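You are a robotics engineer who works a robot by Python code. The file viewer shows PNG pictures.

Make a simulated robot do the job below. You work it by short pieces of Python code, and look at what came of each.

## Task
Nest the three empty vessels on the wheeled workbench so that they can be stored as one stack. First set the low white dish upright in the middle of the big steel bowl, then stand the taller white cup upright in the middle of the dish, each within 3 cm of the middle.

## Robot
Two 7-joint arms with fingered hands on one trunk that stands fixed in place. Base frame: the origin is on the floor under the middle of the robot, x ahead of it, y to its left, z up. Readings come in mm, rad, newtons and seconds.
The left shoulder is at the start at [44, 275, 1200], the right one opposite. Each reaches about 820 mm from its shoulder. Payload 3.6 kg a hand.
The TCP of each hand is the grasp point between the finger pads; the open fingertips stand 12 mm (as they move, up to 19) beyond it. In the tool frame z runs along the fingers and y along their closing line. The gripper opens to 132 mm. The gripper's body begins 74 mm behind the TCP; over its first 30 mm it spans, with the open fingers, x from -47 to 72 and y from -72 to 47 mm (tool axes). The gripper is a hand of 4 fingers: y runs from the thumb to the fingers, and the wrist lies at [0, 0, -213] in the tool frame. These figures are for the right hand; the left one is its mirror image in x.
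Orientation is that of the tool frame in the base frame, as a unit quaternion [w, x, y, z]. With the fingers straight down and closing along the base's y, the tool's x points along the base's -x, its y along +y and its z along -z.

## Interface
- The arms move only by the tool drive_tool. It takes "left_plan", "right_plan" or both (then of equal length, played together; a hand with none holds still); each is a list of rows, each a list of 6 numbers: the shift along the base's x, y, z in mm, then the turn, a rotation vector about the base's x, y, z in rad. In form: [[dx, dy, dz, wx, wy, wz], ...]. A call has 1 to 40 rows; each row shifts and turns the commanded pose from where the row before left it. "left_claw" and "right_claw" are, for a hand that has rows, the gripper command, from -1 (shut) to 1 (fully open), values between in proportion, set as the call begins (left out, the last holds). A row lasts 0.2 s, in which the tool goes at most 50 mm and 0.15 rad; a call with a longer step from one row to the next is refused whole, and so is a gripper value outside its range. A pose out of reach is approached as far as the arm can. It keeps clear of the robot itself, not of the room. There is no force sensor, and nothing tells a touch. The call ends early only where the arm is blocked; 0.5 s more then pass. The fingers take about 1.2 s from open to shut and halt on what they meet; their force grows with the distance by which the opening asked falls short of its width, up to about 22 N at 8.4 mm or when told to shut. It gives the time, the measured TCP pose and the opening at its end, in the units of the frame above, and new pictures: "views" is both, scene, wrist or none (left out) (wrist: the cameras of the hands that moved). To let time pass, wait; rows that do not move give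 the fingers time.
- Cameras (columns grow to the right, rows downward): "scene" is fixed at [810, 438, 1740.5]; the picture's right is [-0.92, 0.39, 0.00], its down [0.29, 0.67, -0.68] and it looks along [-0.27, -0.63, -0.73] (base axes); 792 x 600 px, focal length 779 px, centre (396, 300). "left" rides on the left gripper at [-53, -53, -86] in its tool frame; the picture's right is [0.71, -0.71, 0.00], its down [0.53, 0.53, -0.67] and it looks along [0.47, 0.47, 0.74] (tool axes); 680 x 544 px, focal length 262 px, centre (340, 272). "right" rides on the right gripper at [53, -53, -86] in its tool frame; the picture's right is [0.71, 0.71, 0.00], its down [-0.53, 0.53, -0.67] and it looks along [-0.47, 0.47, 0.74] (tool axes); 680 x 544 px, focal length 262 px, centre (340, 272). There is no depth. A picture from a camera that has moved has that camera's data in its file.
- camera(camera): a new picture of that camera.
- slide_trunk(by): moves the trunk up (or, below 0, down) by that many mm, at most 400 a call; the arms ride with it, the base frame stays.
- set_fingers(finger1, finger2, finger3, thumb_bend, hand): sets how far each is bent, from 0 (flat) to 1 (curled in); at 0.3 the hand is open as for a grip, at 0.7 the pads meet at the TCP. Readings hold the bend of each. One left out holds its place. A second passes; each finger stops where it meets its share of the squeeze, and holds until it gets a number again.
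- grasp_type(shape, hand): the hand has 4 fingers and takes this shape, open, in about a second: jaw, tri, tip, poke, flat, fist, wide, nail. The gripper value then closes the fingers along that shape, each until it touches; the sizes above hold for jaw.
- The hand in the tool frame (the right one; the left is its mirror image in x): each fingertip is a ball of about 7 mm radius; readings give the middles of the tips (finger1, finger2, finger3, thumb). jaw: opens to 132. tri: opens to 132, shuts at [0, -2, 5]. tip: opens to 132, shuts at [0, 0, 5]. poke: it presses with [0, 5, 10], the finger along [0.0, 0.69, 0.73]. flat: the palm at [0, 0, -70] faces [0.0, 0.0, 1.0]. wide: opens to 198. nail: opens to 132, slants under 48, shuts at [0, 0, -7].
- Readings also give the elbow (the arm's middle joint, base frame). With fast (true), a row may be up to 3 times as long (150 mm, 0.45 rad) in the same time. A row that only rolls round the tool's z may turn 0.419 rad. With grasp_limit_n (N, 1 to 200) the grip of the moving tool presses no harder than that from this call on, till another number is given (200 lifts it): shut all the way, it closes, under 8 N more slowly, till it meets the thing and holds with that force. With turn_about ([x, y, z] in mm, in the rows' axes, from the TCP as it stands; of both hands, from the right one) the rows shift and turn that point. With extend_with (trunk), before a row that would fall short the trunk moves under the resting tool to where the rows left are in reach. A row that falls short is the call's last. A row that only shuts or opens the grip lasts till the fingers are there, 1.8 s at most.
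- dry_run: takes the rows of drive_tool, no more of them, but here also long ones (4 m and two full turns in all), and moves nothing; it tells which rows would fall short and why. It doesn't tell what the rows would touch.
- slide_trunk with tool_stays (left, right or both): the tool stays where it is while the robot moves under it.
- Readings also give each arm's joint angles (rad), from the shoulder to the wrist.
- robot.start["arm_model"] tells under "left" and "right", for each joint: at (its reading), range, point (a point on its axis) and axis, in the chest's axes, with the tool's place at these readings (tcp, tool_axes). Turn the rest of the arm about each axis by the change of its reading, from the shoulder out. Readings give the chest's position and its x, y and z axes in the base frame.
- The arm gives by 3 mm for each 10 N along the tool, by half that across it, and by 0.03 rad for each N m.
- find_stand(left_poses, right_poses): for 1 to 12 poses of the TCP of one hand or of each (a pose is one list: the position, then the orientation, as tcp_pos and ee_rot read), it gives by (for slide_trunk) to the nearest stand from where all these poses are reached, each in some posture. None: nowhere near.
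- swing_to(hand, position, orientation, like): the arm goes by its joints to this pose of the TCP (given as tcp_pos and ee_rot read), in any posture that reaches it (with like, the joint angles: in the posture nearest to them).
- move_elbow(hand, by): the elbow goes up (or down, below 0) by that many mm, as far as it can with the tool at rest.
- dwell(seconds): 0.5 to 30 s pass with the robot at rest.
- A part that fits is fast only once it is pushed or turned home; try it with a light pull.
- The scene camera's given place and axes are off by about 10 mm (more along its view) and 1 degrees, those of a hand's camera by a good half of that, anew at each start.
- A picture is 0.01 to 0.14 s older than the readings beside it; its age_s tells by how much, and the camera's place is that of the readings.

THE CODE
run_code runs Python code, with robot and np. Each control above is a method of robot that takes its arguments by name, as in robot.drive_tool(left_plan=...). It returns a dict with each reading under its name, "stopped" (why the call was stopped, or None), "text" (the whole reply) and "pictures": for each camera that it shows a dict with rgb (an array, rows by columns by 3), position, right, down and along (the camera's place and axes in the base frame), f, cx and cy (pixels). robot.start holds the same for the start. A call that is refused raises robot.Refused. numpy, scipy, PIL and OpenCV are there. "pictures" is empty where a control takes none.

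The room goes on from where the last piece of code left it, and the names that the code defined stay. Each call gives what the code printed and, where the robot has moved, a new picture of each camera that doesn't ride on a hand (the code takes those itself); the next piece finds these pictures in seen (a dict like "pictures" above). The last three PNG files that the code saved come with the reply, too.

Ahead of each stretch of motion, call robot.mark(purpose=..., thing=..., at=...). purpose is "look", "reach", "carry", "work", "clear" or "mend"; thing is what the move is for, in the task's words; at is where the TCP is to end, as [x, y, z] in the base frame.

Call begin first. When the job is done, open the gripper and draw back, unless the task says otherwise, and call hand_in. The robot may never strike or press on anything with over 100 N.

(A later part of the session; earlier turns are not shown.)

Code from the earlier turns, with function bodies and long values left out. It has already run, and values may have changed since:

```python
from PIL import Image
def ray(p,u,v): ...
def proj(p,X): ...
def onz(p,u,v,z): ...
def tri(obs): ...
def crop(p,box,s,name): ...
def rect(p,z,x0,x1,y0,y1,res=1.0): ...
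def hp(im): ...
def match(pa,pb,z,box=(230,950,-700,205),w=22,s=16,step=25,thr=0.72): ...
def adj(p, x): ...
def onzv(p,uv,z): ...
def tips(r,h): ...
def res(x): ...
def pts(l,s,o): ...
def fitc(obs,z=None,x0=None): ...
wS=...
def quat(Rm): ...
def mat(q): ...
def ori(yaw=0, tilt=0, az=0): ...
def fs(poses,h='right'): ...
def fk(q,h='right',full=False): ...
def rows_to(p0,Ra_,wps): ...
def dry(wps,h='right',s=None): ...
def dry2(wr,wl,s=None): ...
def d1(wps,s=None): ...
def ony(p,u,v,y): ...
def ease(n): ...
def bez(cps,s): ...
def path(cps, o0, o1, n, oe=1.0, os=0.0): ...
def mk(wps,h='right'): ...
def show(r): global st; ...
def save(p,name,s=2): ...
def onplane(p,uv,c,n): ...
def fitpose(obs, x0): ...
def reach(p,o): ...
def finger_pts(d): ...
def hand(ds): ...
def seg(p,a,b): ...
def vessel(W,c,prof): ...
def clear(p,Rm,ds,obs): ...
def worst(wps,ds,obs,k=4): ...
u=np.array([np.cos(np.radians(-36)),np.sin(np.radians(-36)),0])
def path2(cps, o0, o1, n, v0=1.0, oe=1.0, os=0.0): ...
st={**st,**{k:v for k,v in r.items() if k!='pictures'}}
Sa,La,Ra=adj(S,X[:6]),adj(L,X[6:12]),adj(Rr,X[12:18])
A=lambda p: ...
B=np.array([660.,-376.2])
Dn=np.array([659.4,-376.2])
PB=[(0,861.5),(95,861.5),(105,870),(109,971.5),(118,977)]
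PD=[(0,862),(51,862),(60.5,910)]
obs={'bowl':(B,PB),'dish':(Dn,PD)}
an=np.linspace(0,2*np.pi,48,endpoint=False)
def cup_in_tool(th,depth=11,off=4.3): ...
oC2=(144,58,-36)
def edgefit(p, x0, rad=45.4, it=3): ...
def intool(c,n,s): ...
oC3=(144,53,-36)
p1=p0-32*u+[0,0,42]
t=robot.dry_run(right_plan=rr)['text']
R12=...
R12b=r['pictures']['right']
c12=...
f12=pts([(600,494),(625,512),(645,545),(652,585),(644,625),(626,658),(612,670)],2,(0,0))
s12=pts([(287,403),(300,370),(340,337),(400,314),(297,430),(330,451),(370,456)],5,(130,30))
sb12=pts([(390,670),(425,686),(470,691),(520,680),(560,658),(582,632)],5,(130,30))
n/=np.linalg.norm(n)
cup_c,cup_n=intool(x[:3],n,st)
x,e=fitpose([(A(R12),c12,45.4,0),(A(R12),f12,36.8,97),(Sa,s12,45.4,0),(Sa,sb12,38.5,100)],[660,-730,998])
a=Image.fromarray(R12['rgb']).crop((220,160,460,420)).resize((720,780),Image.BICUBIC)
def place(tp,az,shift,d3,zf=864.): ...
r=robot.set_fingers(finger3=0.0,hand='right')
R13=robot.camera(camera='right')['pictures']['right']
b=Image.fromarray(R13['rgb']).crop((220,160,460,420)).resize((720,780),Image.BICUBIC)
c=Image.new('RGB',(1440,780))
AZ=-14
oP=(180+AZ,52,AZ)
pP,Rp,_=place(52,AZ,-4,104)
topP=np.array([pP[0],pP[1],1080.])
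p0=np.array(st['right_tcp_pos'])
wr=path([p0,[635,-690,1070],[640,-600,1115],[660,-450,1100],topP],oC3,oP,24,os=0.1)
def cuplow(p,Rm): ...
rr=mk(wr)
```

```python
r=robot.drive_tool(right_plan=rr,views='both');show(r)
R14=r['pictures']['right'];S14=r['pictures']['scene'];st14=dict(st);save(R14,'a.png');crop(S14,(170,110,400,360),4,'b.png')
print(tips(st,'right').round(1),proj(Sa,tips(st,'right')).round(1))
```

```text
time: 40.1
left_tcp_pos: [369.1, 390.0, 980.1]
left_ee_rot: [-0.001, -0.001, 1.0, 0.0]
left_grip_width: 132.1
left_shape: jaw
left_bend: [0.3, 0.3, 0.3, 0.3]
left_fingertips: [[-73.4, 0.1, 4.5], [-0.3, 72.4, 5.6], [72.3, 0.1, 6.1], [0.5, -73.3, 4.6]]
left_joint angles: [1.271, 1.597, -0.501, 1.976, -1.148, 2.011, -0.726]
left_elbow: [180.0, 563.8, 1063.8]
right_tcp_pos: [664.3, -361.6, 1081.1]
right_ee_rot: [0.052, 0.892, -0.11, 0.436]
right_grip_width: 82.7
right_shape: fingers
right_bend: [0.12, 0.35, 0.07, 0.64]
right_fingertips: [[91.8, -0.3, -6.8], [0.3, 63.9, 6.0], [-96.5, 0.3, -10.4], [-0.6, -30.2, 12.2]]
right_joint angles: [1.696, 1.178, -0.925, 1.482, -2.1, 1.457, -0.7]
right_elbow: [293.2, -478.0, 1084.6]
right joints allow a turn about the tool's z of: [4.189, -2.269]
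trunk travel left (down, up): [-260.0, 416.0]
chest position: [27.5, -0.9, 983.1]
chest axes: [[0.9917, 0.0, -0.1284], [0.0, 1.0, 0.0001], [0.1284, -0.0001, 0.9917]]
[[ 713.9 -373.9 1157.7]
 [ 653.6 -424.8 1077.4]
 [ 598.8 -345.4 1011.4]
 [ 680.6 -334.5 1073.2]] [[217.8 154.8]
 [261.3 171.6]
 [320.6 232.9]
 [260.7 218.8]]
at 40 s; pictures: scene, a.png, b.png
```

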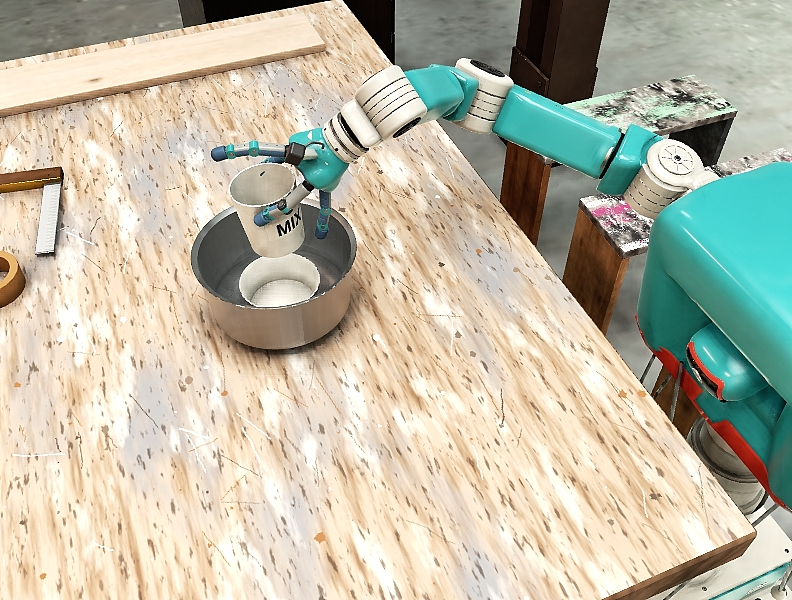

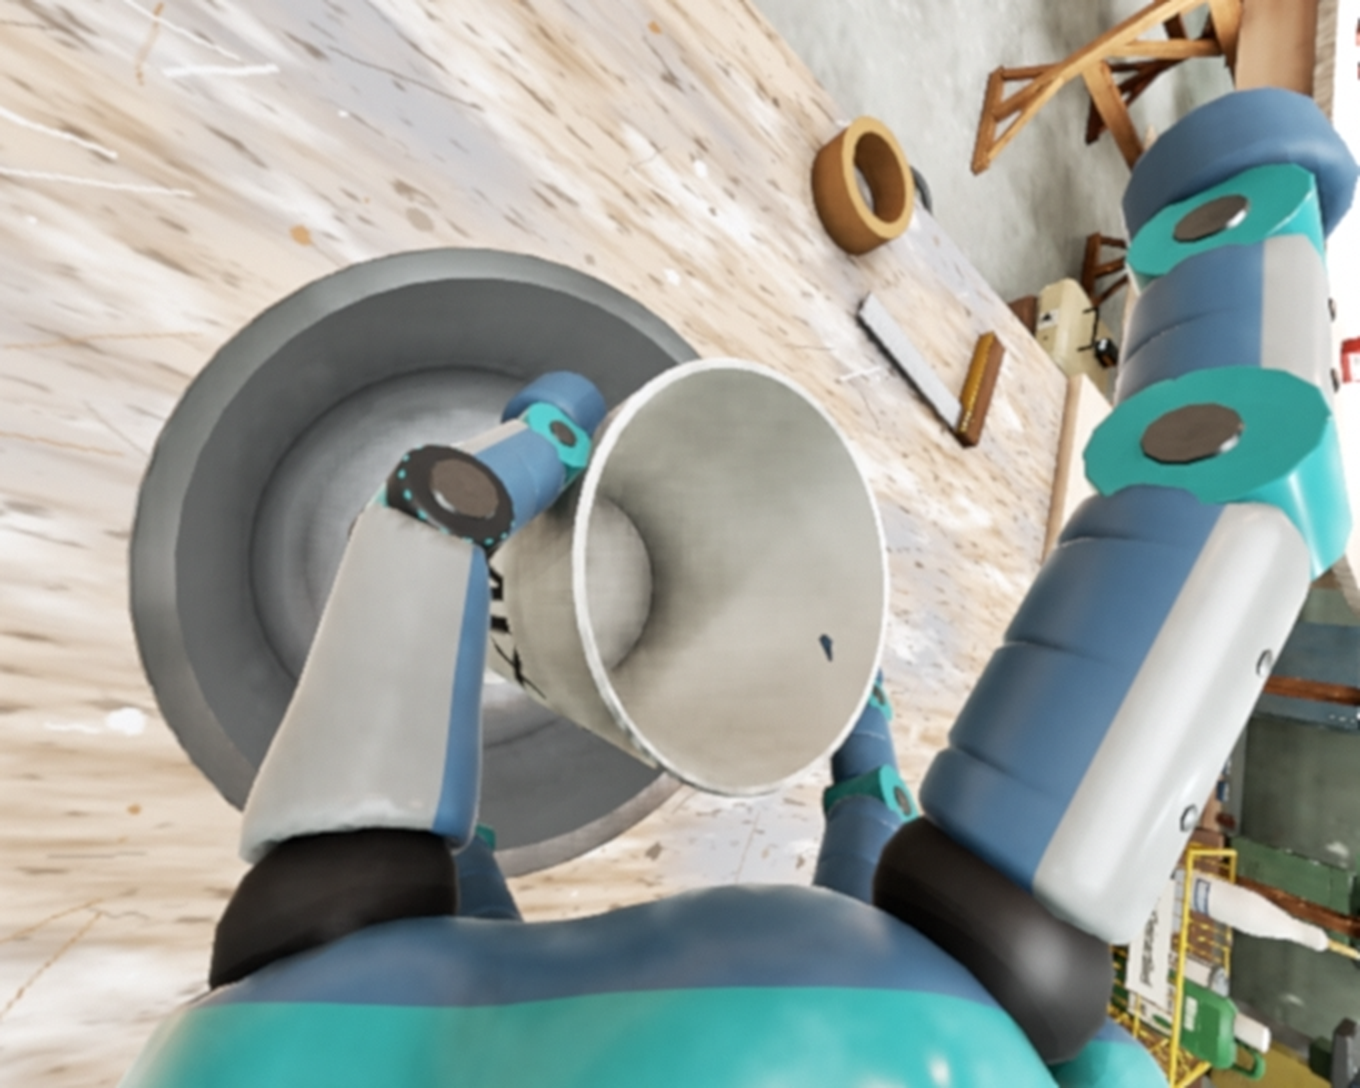

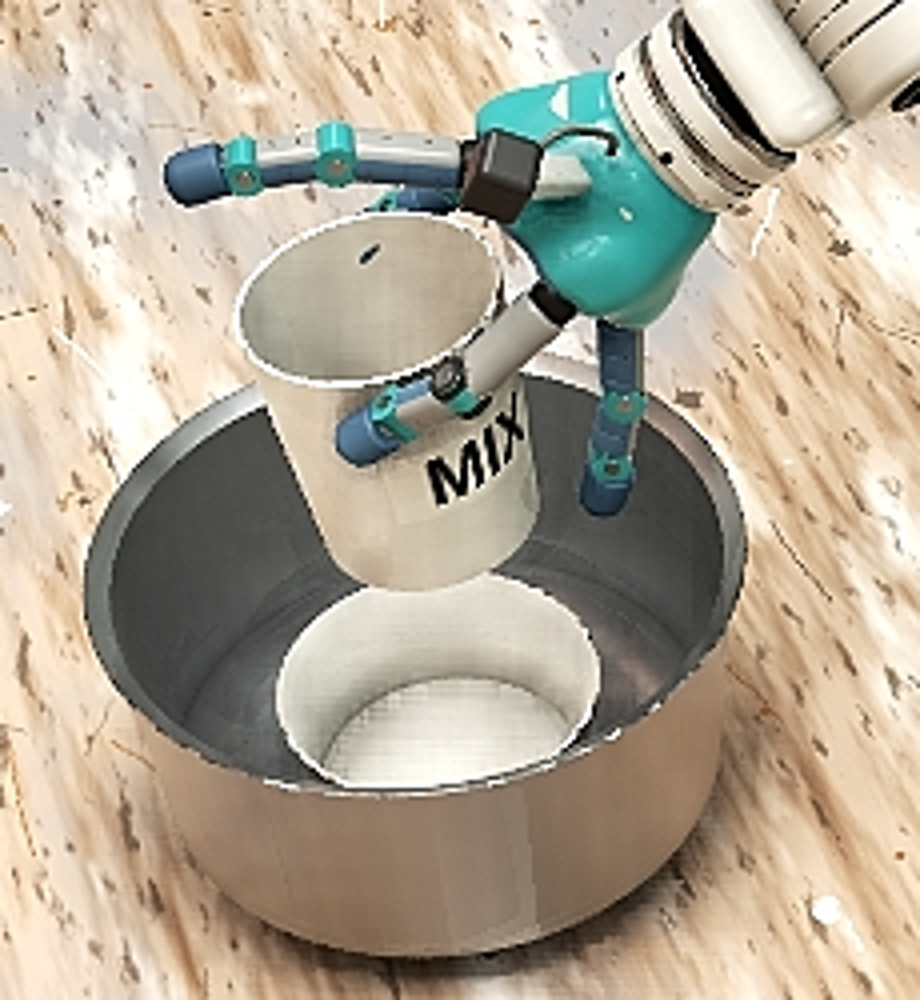

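```python
bo14=pts([(695,352),(620,293),(540,258),(455,247),(370,258),(280,300),(200,372),(148,465),(129,570),(145,680),(195,765),(240,808),(510,875),(590,852),(660,805)],2,(0,0))
print(fitc([(A(R14),bo14)],z=976.8),fitc([(A(R14),bo14),(Sa,wS)]))
Rm=mat(st['right_ee_rot']);tp_=np.array(st['right_tcp_pos'])
for n,uv,off in (('f3 j1',(622,407),-8),('f3 j2',(611,470),-7),('f3 tip',(604,492),0),('f1 j1',(337,167),-8),('f1 j2',(245,178),-7),('f1 tip',(190,175),0),('body low',(640,327),0),('body b',(685,270),0),('body c',(716,215),0),('ring',(752,200),0),('ring2',(795,158),0)):
    W=onplane(Sa,pts([uv],4,(170,110)),tp_+off*Rm[:,1],Rm[:,1])[0];print(n,(Rm.T@(W-tp_)).round())
print(finger_pts(96.5)[[0,5,11,17]])
v=np.array([np.cos(np.radians(AZ)),np.sin(np.radians(AZ)),0]);w_=np.array([-v[1],v[0],0])
for tp in (52,50,48):
  print('tilt',tp)
  for dz in (60,45,35,25,15,8,0):
    best=None
    for shift in np.arange(-18,6,1.):
        p,Rp,tl_=place(tp,AZ,shift,96.5);p=p+[0,0,dz]
        o=clear(p,Rp,[92,64,96.5,50],obs)
        ring=cuplow(p,Rp);up_=Rp@cup_n
        cw=np.vstack([ring+up_*h+(ring-ring.mean(0))*(0.07*h/38.5) for h in (0,15,30,45,60)])
        o['cup-dish']=vessel(cw,Dn,PD[1:]).min()-1.5
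        m=min(o.values())
        if best is None or m>best[0]:best=(round(m,1),shift,[(k,round(x,1)) for k,x in sorted(o.items(),key=lambda t:t[1])[:4]])
    print(dz,best)
```

```text
(array([ 660.3, -377.3,  118.2]), np.float64(0.44)) (array([ 660. , -377. ,  118.3,  976. ]), np.float64(0.69))
f3 j1 [-67.  -8. -45.]
f3 j2 [-86.  -7. -23.]
f3 tip [-97.  -0. -11.]
f1 j1 [ 68.  -8. -46.]
f1 j2 [ 84.  -7. -22.]
f1 tip [93. -0. -7.]
body low [-51.  -0. -68.]
body b [-43.  -0. -94.]
body c [ -33.   -0. -116.]
ring [ -37.   -0. -128.]
ring2 [ -34.   -0. -149.]
[[ 38.         -75.        ]
 [ 68.78571429 -50.25      ]
 [ 87.10714286 -27.64285714]
 [ 96.5        -11.10714286]]
tilt 52
60 (np.float64(24.8), np.float64(0.0), [('cup-dish', np.float64(24.8)), ('f3-bowl', np.float64(25.3)), ('f3-dish', np.float64(29.2)), ('th-bowl', np.float64(50.0))])
45 (np.float64(16.1), np.float64(-6.0), [('f3-dish', np.float64(16.1)), ('f3-bowl', np.float64(16.2)), ('cup-dish', np.float64(16.5)), ('th-bowl', np.float64(41.2))])
35 (np.float64(10.1), np.float64(-10.0), [('cup-dish', np.float64(10.1)), ('f3-dish', np.float64(10.2)), ('f3-bowl', np.float64(11.1)), ('body-bowl', np.float64(34.2))])
25 (np.float64(6.5), np.float64(-11.0), [('f3-dish', np.float64(6.5)), ('cup-dish', np.float64(7.1)), ('f3-bowl', np.float64(9.7)), ('body-bowl', np.float64(25.2))])
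15 (np.float64(6.2), np.float64(-10.0), [('cup-dish', np.float64(6.2)), ('f3-dish', np.float64(6.3)), ('f3-bowl', np.float64(10.3)), ('body-bowl', np.float64(17.2))])
8 (np.float64(5.8), np.float64(-9.0), [('cup-dish', np.float64(5.8)), ('f3-dish', np.float64(6.7)), ('f3-bowl', np.float64(11.0)), ('body-bowl', np.float64(12.9))])
0 (np.float64(6.2), np.float64(-7.0), [('cup-dish', np.float64(6.2)), ('f3-dish', np.float64(6.4)), ('body-bowl', np.float64(8.3)), ('f3-bowl', np.float64(12.7))])
tilt 50
60 (np.float64(25.8), np.float64(-2.0), [('f3-bowl', np.float64(25.8)), ('cup-dish', np.float64(26.6)), ('f3-dish', np.float64(32.8)), ('th-bowl', np.float64(50.5))])
45 (np.float64(18.7), np.float64(-5.0), [('cup-dish', np.float64(18.7)), ('f3-dish', np.float64(18.8)), ('f3-bowl', np.float64(20.0)), ('th-bowl', np.float64(41.4))])
35 (np.float64(11.7), np.float64(-9.0), [('f3-dish', np.float64(11.7)), ('cup-dish', np.float64(11.7)), ('f3-bowl', np.float64(14.5)), ('th-bowl', np.float64(37.1))])
25 (np.float64(6.9), np.float64(-11.0), [('f3-dish', np.float64(6.9)), ('cup-dish', np.float64(7.8)), ('f3-bowl', np.float64(12.2)), ('body-bowl', np.float64(30.6))])
15 (np.float64(5.9), np.float64(-11.0), [('cup-dish', np.float64(5.9)), ('f3-dish', np.float64(5.9)), ('f3-bowl', np.float64(11.8)), ('body-bowl', np.float64(22.1))])
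8 (np.float64(5.5), np.float64(-10.0), [('cup-dish', np.float64(5.5)), ('f3-dish', np.float64(6.3)), ('f3-bowl', np.float64(12.5)), ('body-bowl', np.float64(17.5))])
0 (np.float64(5.9), np.float64(-8.0), [('cup-dish', np.float64(5.9)), ('f3-dish', np.float64(6.0)), ('body-bowl', np.float64(13.5)), ('f3-bowl', np.float64(14.1))])
tilt 48
60 (np.float64(27.0), np.float64(-3.0), [('f3-bowl', np.float64(27.0)), ('cup-dish', np.float64(27.6)), ('f3-dish', np.float64(36.3)), ('th-bowl', np.float64(50.9))])
45 (np.float64(21.2), np.float64(-2.0), [('cup-dish', np.float64(21.2)), ('f3-dish', np.float64(21.3)), ('f3-bowl', np.float64(25.7)), ('th-bowl', np.float64(41.0))])
35 (np.float64(13.4), np.float64(-8.0), [('cup-dish', np.float64(13.4)), ('f3-dish', np.float64(13.6)), ('f3-bowl', np.float64(18.3)), ('th-bowl', np.float64(37.1))])
25 (np.float64(7.9), np.float64(-11.0), [('f3-dish', np.float64(7.9)), ('cup-dish', np.float64(8.6)), ('f3-bowl', np.float64(14.7)), ('th-bowl', np.float64(34.1))])
15 (np.float64(5.6), np.float64(-12.0), [('cup-dish', np.float64(5.6)), ('f3-dish', np.float64(5.7)), ('f3-bowl', np.float64(13.3)), ('body-bowl', np.float64(27.0))])
8 (np.float64(5.3), np.float64(-11.0), [('cup-dish', np.float64(5.3)), ('f3-dish', np.float64(5.9)), ('f3-bowl', np.float64(14.0)), ('body-bowl', np.float64(22.2))])
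0 (np.float64(5.5), np.float64(-9.0), [('f3-dish', np.float64(5.5)), ('cup-dish', np.float64(5.7)), ('f3-bowl', np.float64(15.7)), ('body-bowl', np.float64(18.7))])
at 40 s; pictures: none, as the robot has not moved
```

```python
Dn=np.array([659.5,-376.6]);obs={'bowl':(np.array([660.1,-376.7]),PB),'dish':(Dn,PD)}
def at(dz,shift):
    p,Rp,_=place(52,AZ,shift,96.5);return (p+[0,0,dz],Rp)
wr=[at(*a) for a in ((119,-4.3),(108,-5),(94,-6),(79,-7.2),(64,-8.4),(52,-9.4),(44,-10),(40,-10.3))]
print(worst(wr,[92,64,96.5,50],obs))
r=robot.drive_tool(right_plan=mk(wr),views='both');show(r);print(wr[-1][0])
R15=r['pictures']['right'];S15=r['pictures']['scene'];save(R15,'a.png');crop(S15,(180,160,380,360),5,'b.png')
print(tips(st,'right').round(1),np.linalg.norm(tips(st,'right')[:,:2]-Dn,axis=1))
```

```text
[('f3-bowl', 11.0), ('f3-dish', 14.1), ('body-bowl', 38.4), ('th-bowl', 38.8)]
right 8 max step 15.0 0.003
time: 42.1
left_tcp_pos: [369.0, 390.0, 980.1]
left_ee_rot: [-0.001, -0.001, 1.0, 0.0]
left_grip_width: 132.1
left_shape: jaw
left_bend: [0.3, 0.3, 0.3, 0.3]
left_fingertips: [[-73.4, 0.1, 4.5], [-0.3, 72.4, 5.6], [72.3, 0.1, 6.1], [0.5, -73.3, 4.6]]
left_joint angles: [1.271, 1.597, -0.501, 1.976, -1.148, 2.011, -0.726]
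left_elbow: [180.0, 563.8, 1063.8]
right_tcp_pos: [659.1, -359.6, 995.7]
right_ee_rot: [0.055, 0.892, -0.107, 0.435]
right_grip_width: 82.7
right_shape: fingers
right_bend: [0.12, 0.35, 0.07, 0.64]
right_fingertips: [[91.8, -0.3, -6.8], [0.3, 63.9, 6.0], [-96.5, 0.3, -10.4], [-0.6, -30.2, 12.2]]
right_joint angles: [1.522, 1.22, -0.956, 1.66, -2.19, 1.365, -0.546]
right_elbow: [283.4, -500.3, 1044.8]
right joints allow a turn about the tool's z of: [4.014, -2.618]
trunk travel left (down, up): [-260.0, 416.0]
chest position: [27.4, -0.8, 983.1]
chest axes: [[0.9917, 0.0, -0.1283], [0.0, 1.0, 0.0001], [0.1283, -0.0001, 0.9917]]
[ 658.47593564 -359.64387208  997.10841487]
[[ 708.9 -371.1 1072.2]
 [ 648.6 -422.8  992.6]
 [ 593.3 -344.1  926. ]
 [ 675.3 -332.5  987.6]] [49.70412726 47.50663349 73.72551295 46.81825973]
at 42 s; pictures: scene, a.png, b.png
```

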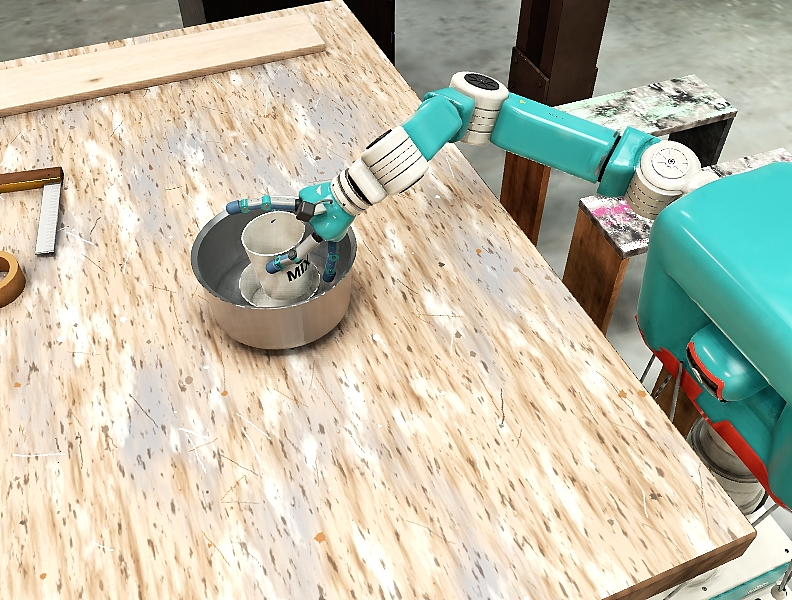

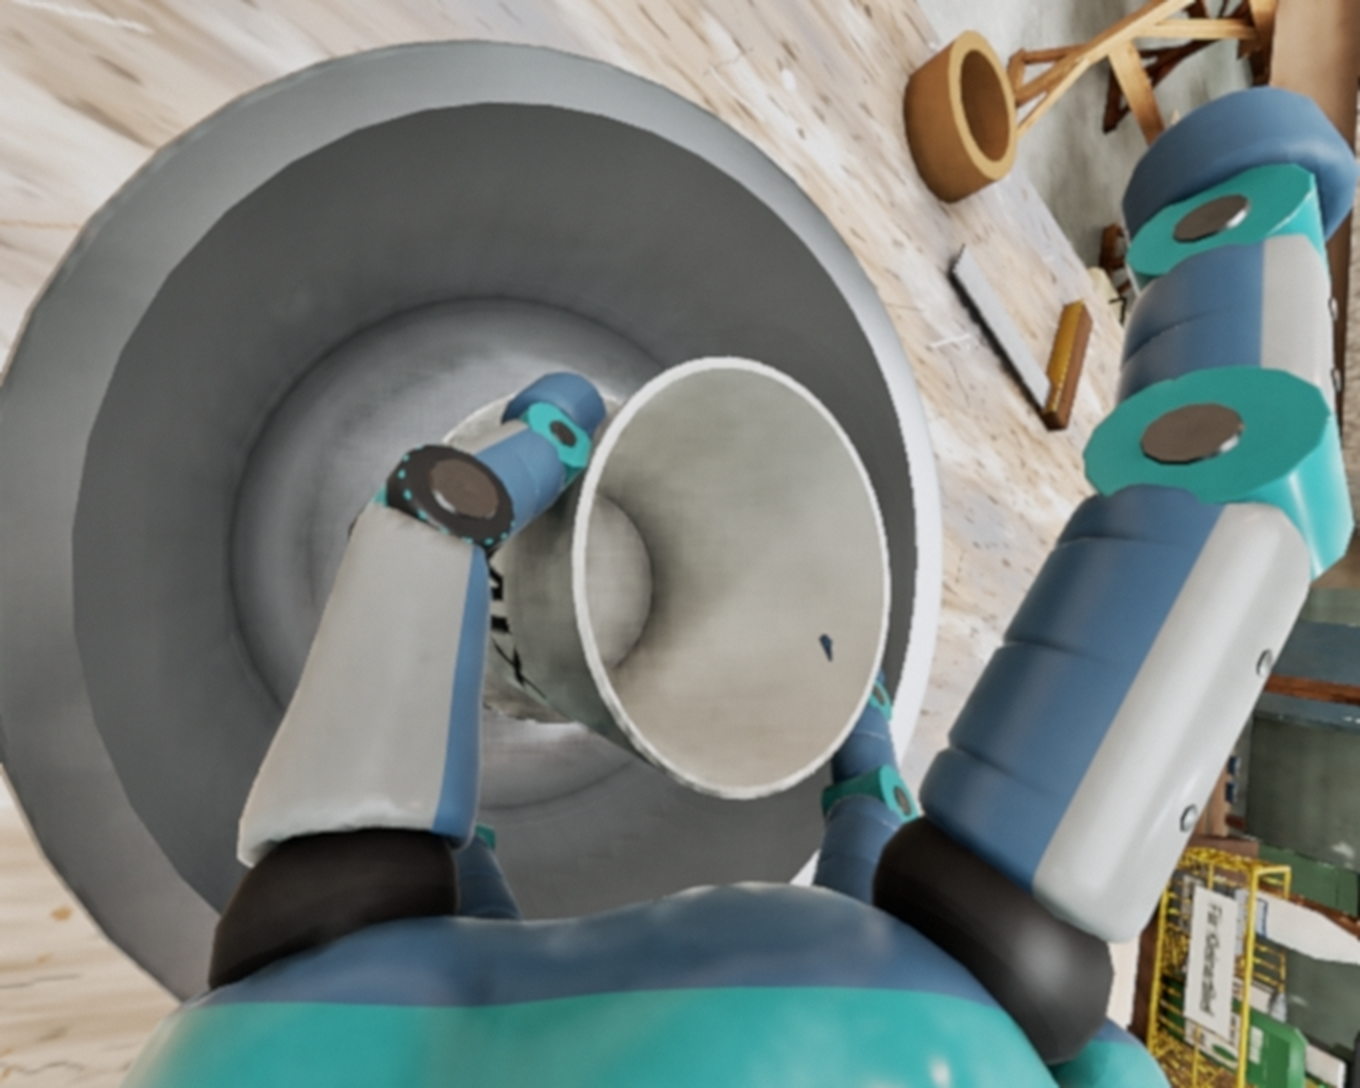

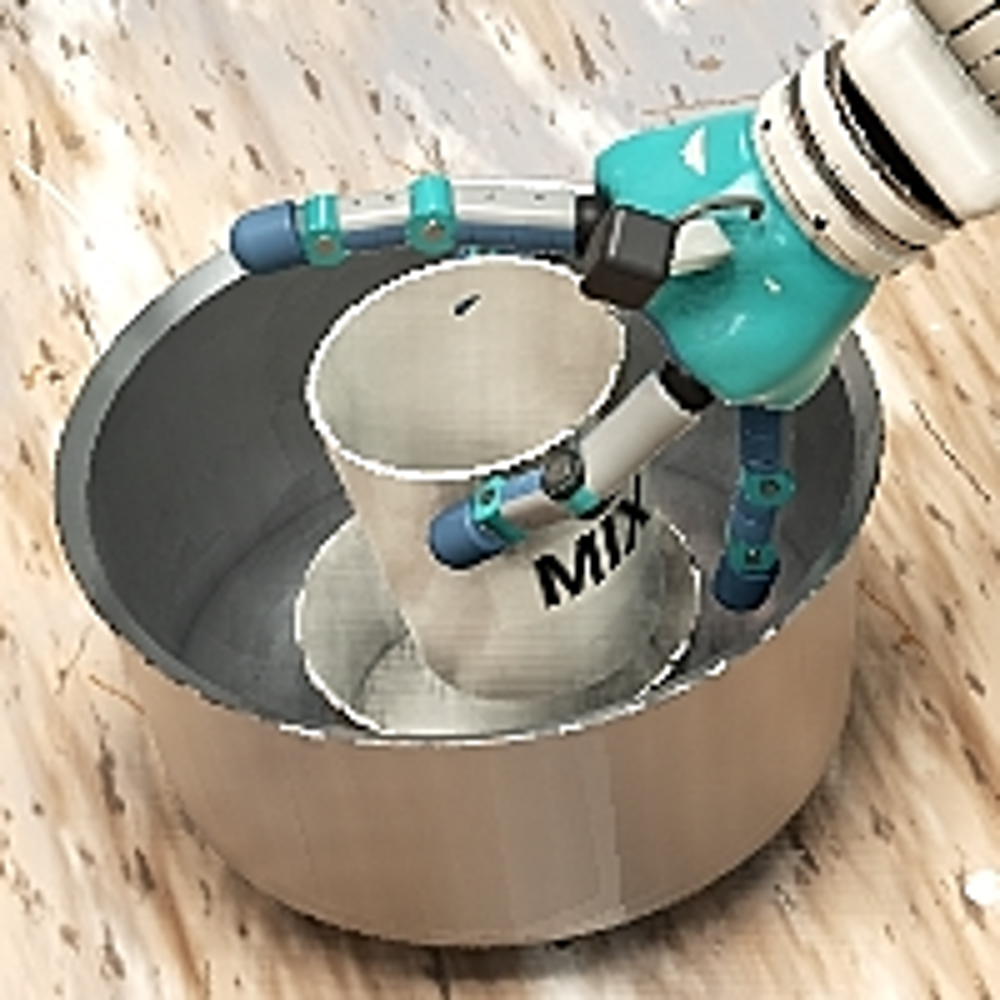

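```python
wr=[at(*a) for a in ((34,-11),(26,-11.3),(18,-10.6),(11,-9.3),(5.5,-7.8),(2,-6.8),(0,-6.5))]
print(worst(wr,[92,64,96.5,50],obs))
r=robot.drive_tool(right_plan=mk(wr),views='both');show(r);print(wr[-1][0])
R16=r['pictures']['right'];S16=r['pictures']['scene'];st16=dict(st);save(R16,'a.png');crop(S16,(180,160,380,360),5,'b.png')
b=Image.fromarray(R16['rgb']).crop((220,160,460,420)).resize((720,780),Image.BICUBIC)
c=Image.new('RGB',(1440,780));c.paste(a,(0,0));c.paste(b,(720,0));c.save('c.png')
```

```text
[('f3-dish', 5.8), ('body-bowl', 8.6), ('f3-bowl', 9.4), ('th-bowl', 26.1)]
right 7 max step 8.0 0.006
time: 43.9
left_tcp_pos: [369.0, 390.1, 980.1]
left_ee_rot: [-0.001, -0.001, 1.0, 0.0]
left_grip_width: 132.1
left_shape: jaw
left_bend: [0.3, 0.3, 0.3, 0.3]
left_fingertips: [[-73.4, 0.1, 4.5], [-0.3, 72.4, 5.6], [72.3, 0.1, 6.1], [0.5, -73.3, 4.6]]
left_joint angles: [1.271, 1.597, -0.501, 1.976, -1.148, 2.011, -0.726]
left_elbow: [180.0, 563.8, 1063.8]
right_tcp_pos: [661.8, -359.4, 958.3]
right_ee_rot: [0.051, 0.892, -0.11, 0.435]
right_grip_width: 82.7
right_shape: fingers
right_bend: [0.12, 0.35, 0.07, 0.64]
right_fingertips: [[91.8, -0.3, -6.8], [0.3, 63.9, 6.0], [-96.5, 0.3, -10.4], [-0.6, -30.2, 12.2]]
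right_joint angles: [1.445, 1.222, -0.972, 1.691, -2.243, 1.304, -0.492]
right_elbow: [282.0, -505.2, 1029.0]
right joints allow a turn about the tool's z of: [4.014, -2.618]
trunk travel left (down, up): [-260.0, 416.0]
chest position: [27.4, -0.8, 983.1]
chest axes: [[0.9917, 0.0, -0.1282], [0.0, 1.0, 0.0], [0.1282, 0.0, 0.9917]]
[ 662.1630594  -360.56317528  957.10841487]
at 44 s; pictures: scene, a.png, b.png, c.png
```

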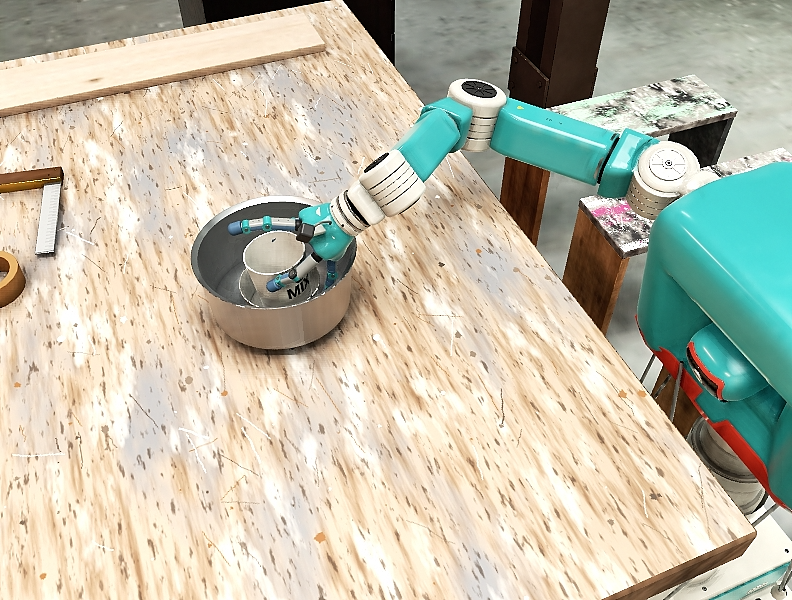

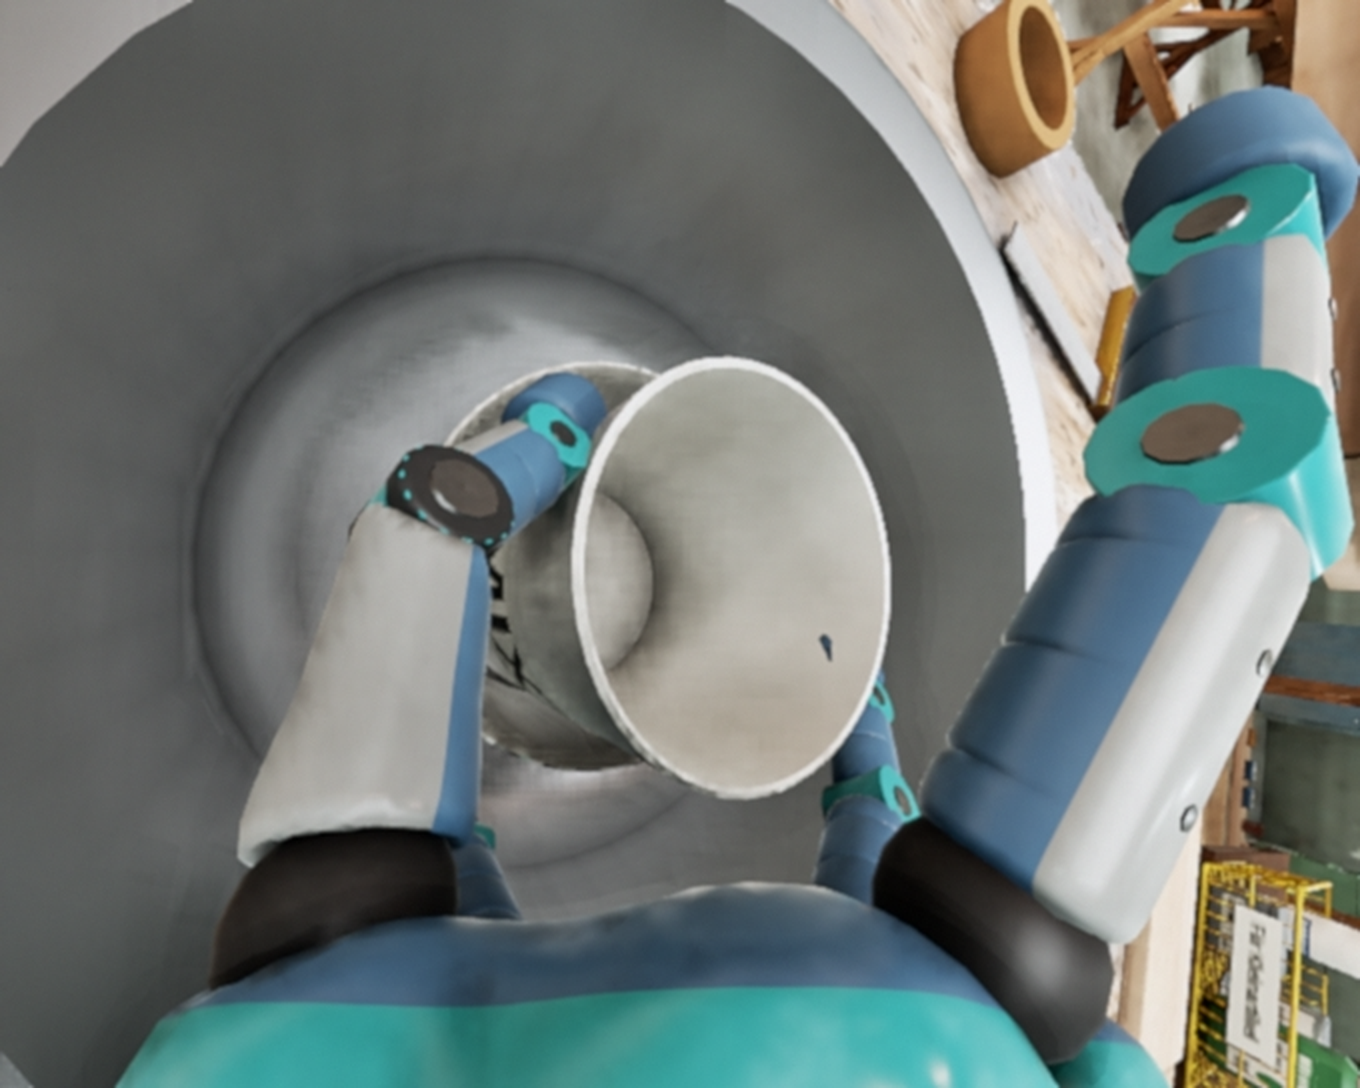

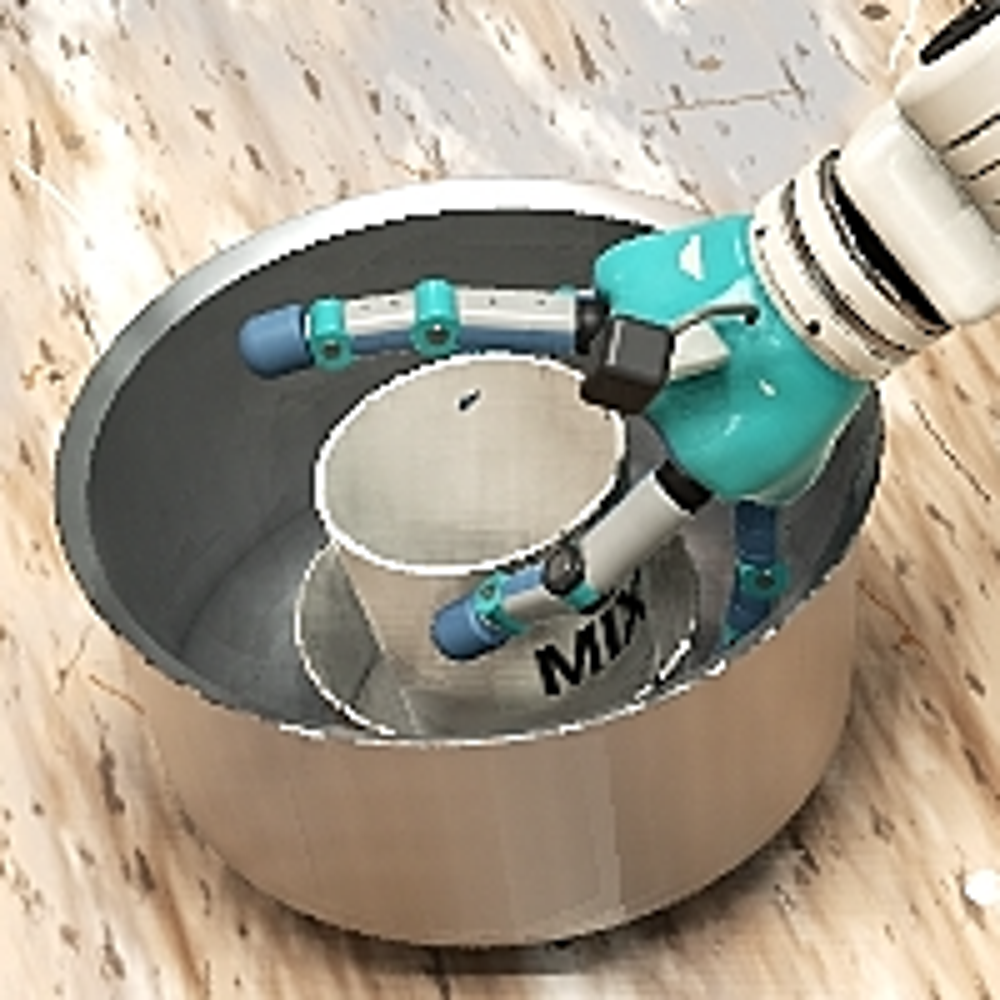

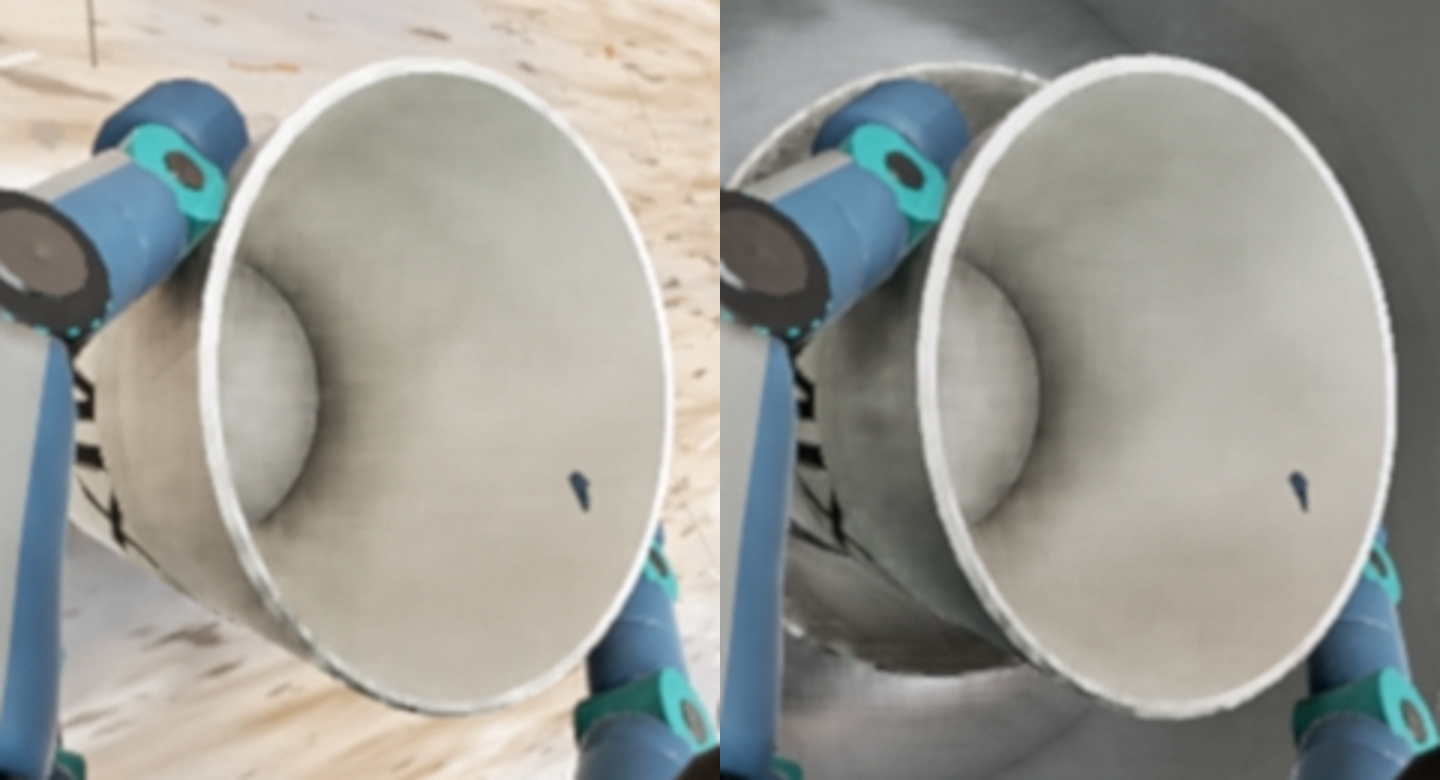

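```python
r=robot.drive_tool(right_plan=[[0.3,-0.3,-1.8,0,0,0],[0.3,-0.3,-1.4,0,0,0]],views='both');show(r)
R17=r['pictures']['right'];S17=r['pictures']['scene'];crop(S17,(180,160,380,360),5,'b.png')
b2=Image.fromarray(R17['rgb']).crop((220,160,460,420)).resize((720,780),Image.BICUBIC)
c=Image.new('RGB',(1440,780));c.paste(b,(0,0));c.paste(b2,(720,0));c.save('c.png')
```

```text
time: 44.6
left_tcp_pos: [368.8, 390.2, 980.0]
left_ee_rot: [-0.001, -0.001, 1.0, 0.0]
left_grip_width: 132.1
left_shape: jaw
left_bend: [0.3, 0.3, 0.3, 0.3]
left_fingertips: [[-73.4, 0.1, 4.5], [-0.3, 72.4, 5.6], [72.3, 0.1, 6.1], [0.5, -73.3, 4.6]]
left_joint angles: [1.269, 1.597, -0.501, 1.976, -1.148, 2.011, -0.726]
left_elbow: [180.0, 563.8, 1063.8]
right_tcp_pos: [662.9, -361.4, 956.4]
right_ee_rot: [0.051, 0.892, -0.109, 0.436]
right_grip_width: 82.7
right_shape: fingers
right_bend: [0.12, 0.35, 0.07, 0.64]
right_fingertips: [[91.8, -0.3, -6.8], [0.3, 63.9, 6.0], [-96.5, 0.3, -10.4], [-0.6, -30.2, 12.2]]
right_joint angles: [1.44, 1.222, -0.972, 1.691, -2.248, 1.299, -0.49]
right_elbow: [281.0, -502.7, 1026.7]
right joints allow a turn about the tool's z of: [4.014, -2.618]
trunk travel left (down, up): [-260.0, 416.0]
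chest position: [27.2, -0.6, 983.1]
chest axes: [[0.9918, 0.0, -0.128], [0.0, 1.0, -0.0002], [0.128, 0.0002, 0.9918]]
at 45 s; pictures: scene, b.png, c.png
```

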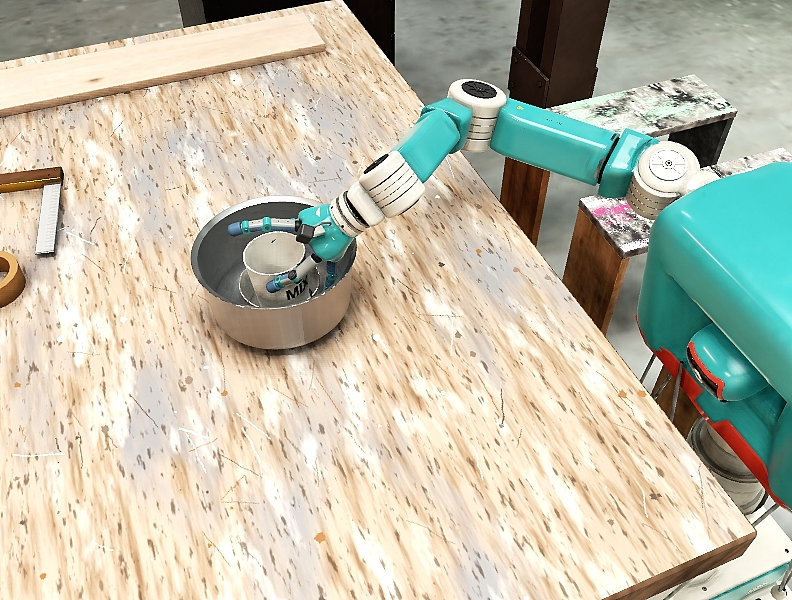

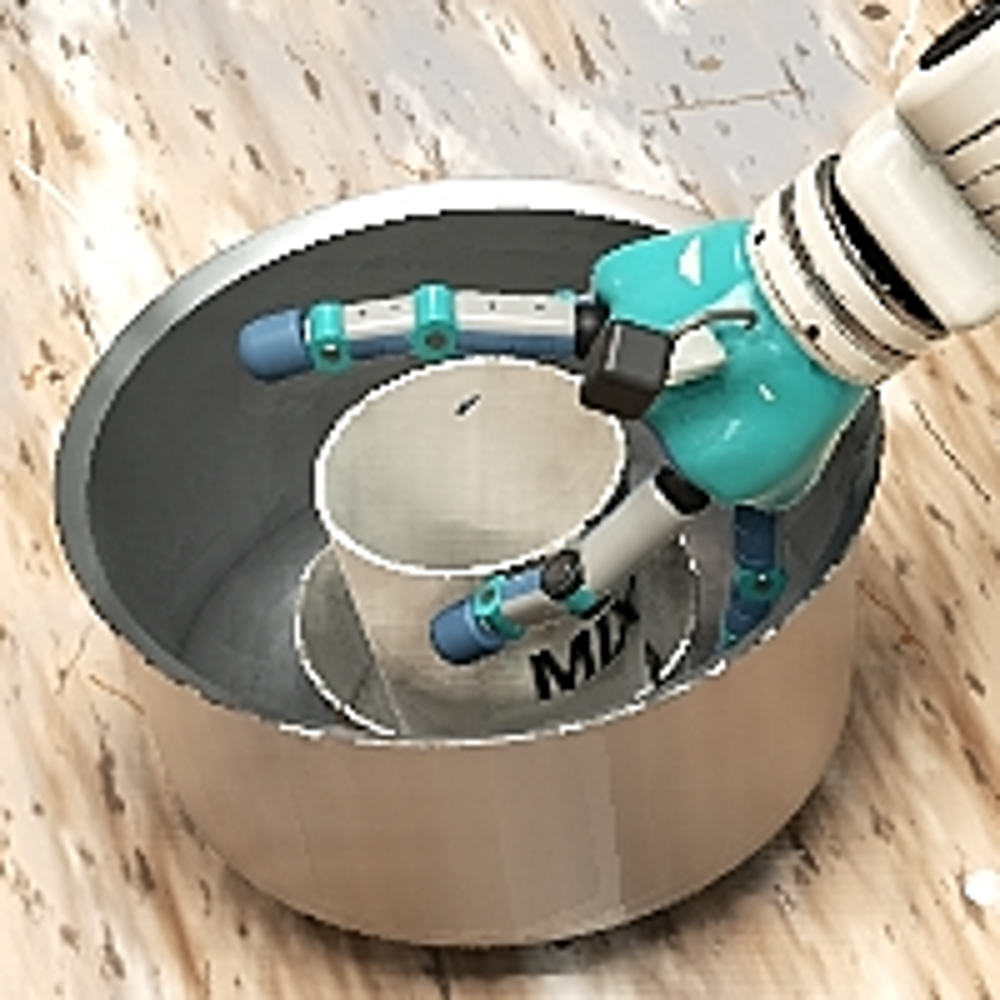

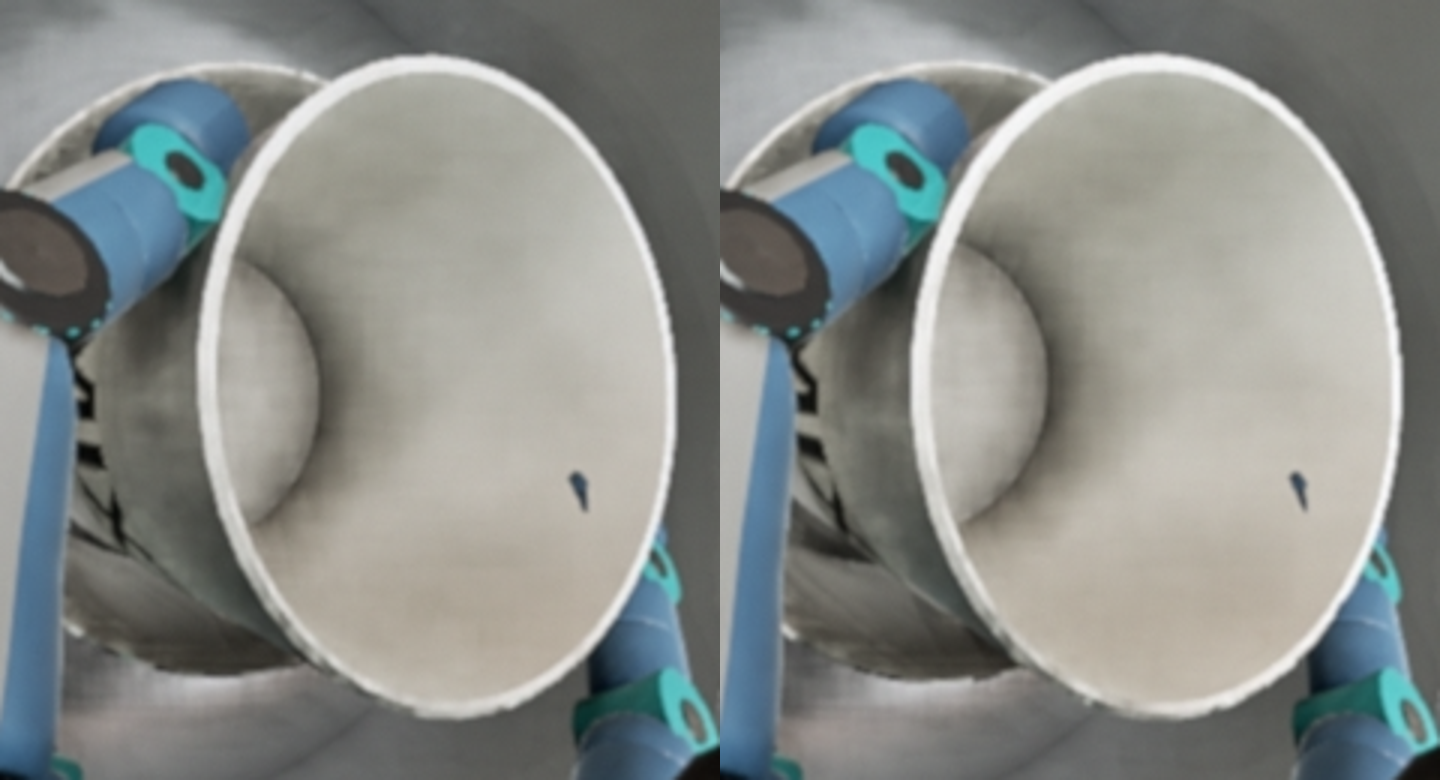

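```python
robot.mark(purpose='clear',thing='taller white cup',at=[560.,-340.,1130.])
r=robot.set_fingers(finger2=0.2,thumb_bend=0.33,hand='right');show(r)
R18=robot.camera(camera='right')['pictures']['right'];save(R18,'a.png')
S18=robot.camera(camera='scene')['pictures']['scene'];crop(S18,(180,160,380,360),5,'b.png')
print(tips(st,'right').round(1),np.linalg.norm(tips(st,'right')[:,:2]-Dn,axis=1))
```

```text
time: 45.9
left_tcp_pos: [369.1, 390.1, 980.1]
left_ee_rot: [-0.001, -0.001, 1.0, 0.0]
left_grip_width: 132.1
left_shape: jaw
left_bend: [0.3, 0.3, 0.3, 0.3]
left_fingertips: [[-73.4, 0.1, 4.5], [-0.3, 72.4, 5.6], [72.3, 0.1, 6.1], [0.5, -73.3, 4.6]]
left_joint angles: [1.271, 1.597, -0.501, 1.976, -1.148, 2.011, -0.726]
left_elbow: [180.0, 563.8, 1063.8]
right_tcp_pos: [662.6, -360.3, 954.5]
right_ee_rot: [0.051, 0.892, -0.109, 0.435]
right_grip_width: 98.2
right_shape: fingers
right_bend: [0.12, 0.24, 0.07, 0.32]
right_fingertips: [[91.8, -0.3, -6.8], [-0.3, 79.3, 2.4], [-94.6, -0.5, -10.4], [-0.1, -66.5, 7.8]]
right_joint angles: [1.44, 1.22, -0.974, 1.691, -2.248, 1.299, -0.49]
right_elbow: [283.0, -501.1, 1027.5]
trunk travel left (down, up): [-260.0, 416.0]
chest position: [27.5, -0.8, 983.1]
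chest axes: [[0.9917, 0.0, -0.1284], [0.0, 1.0, 0.0], [0.1284, 0.0, 0.9917]]
[[ 712.3 -372.5 1031. ]
 [ 645.3 -437.7  952.5]
 [ 598.2 -343.7  886.4]
 [ 684.4 -297.2  949.9]] [52.9771484  62.72963869 69.55462501 83.24921664]
at 46 s; pictures: scene, a.png, b.png
```

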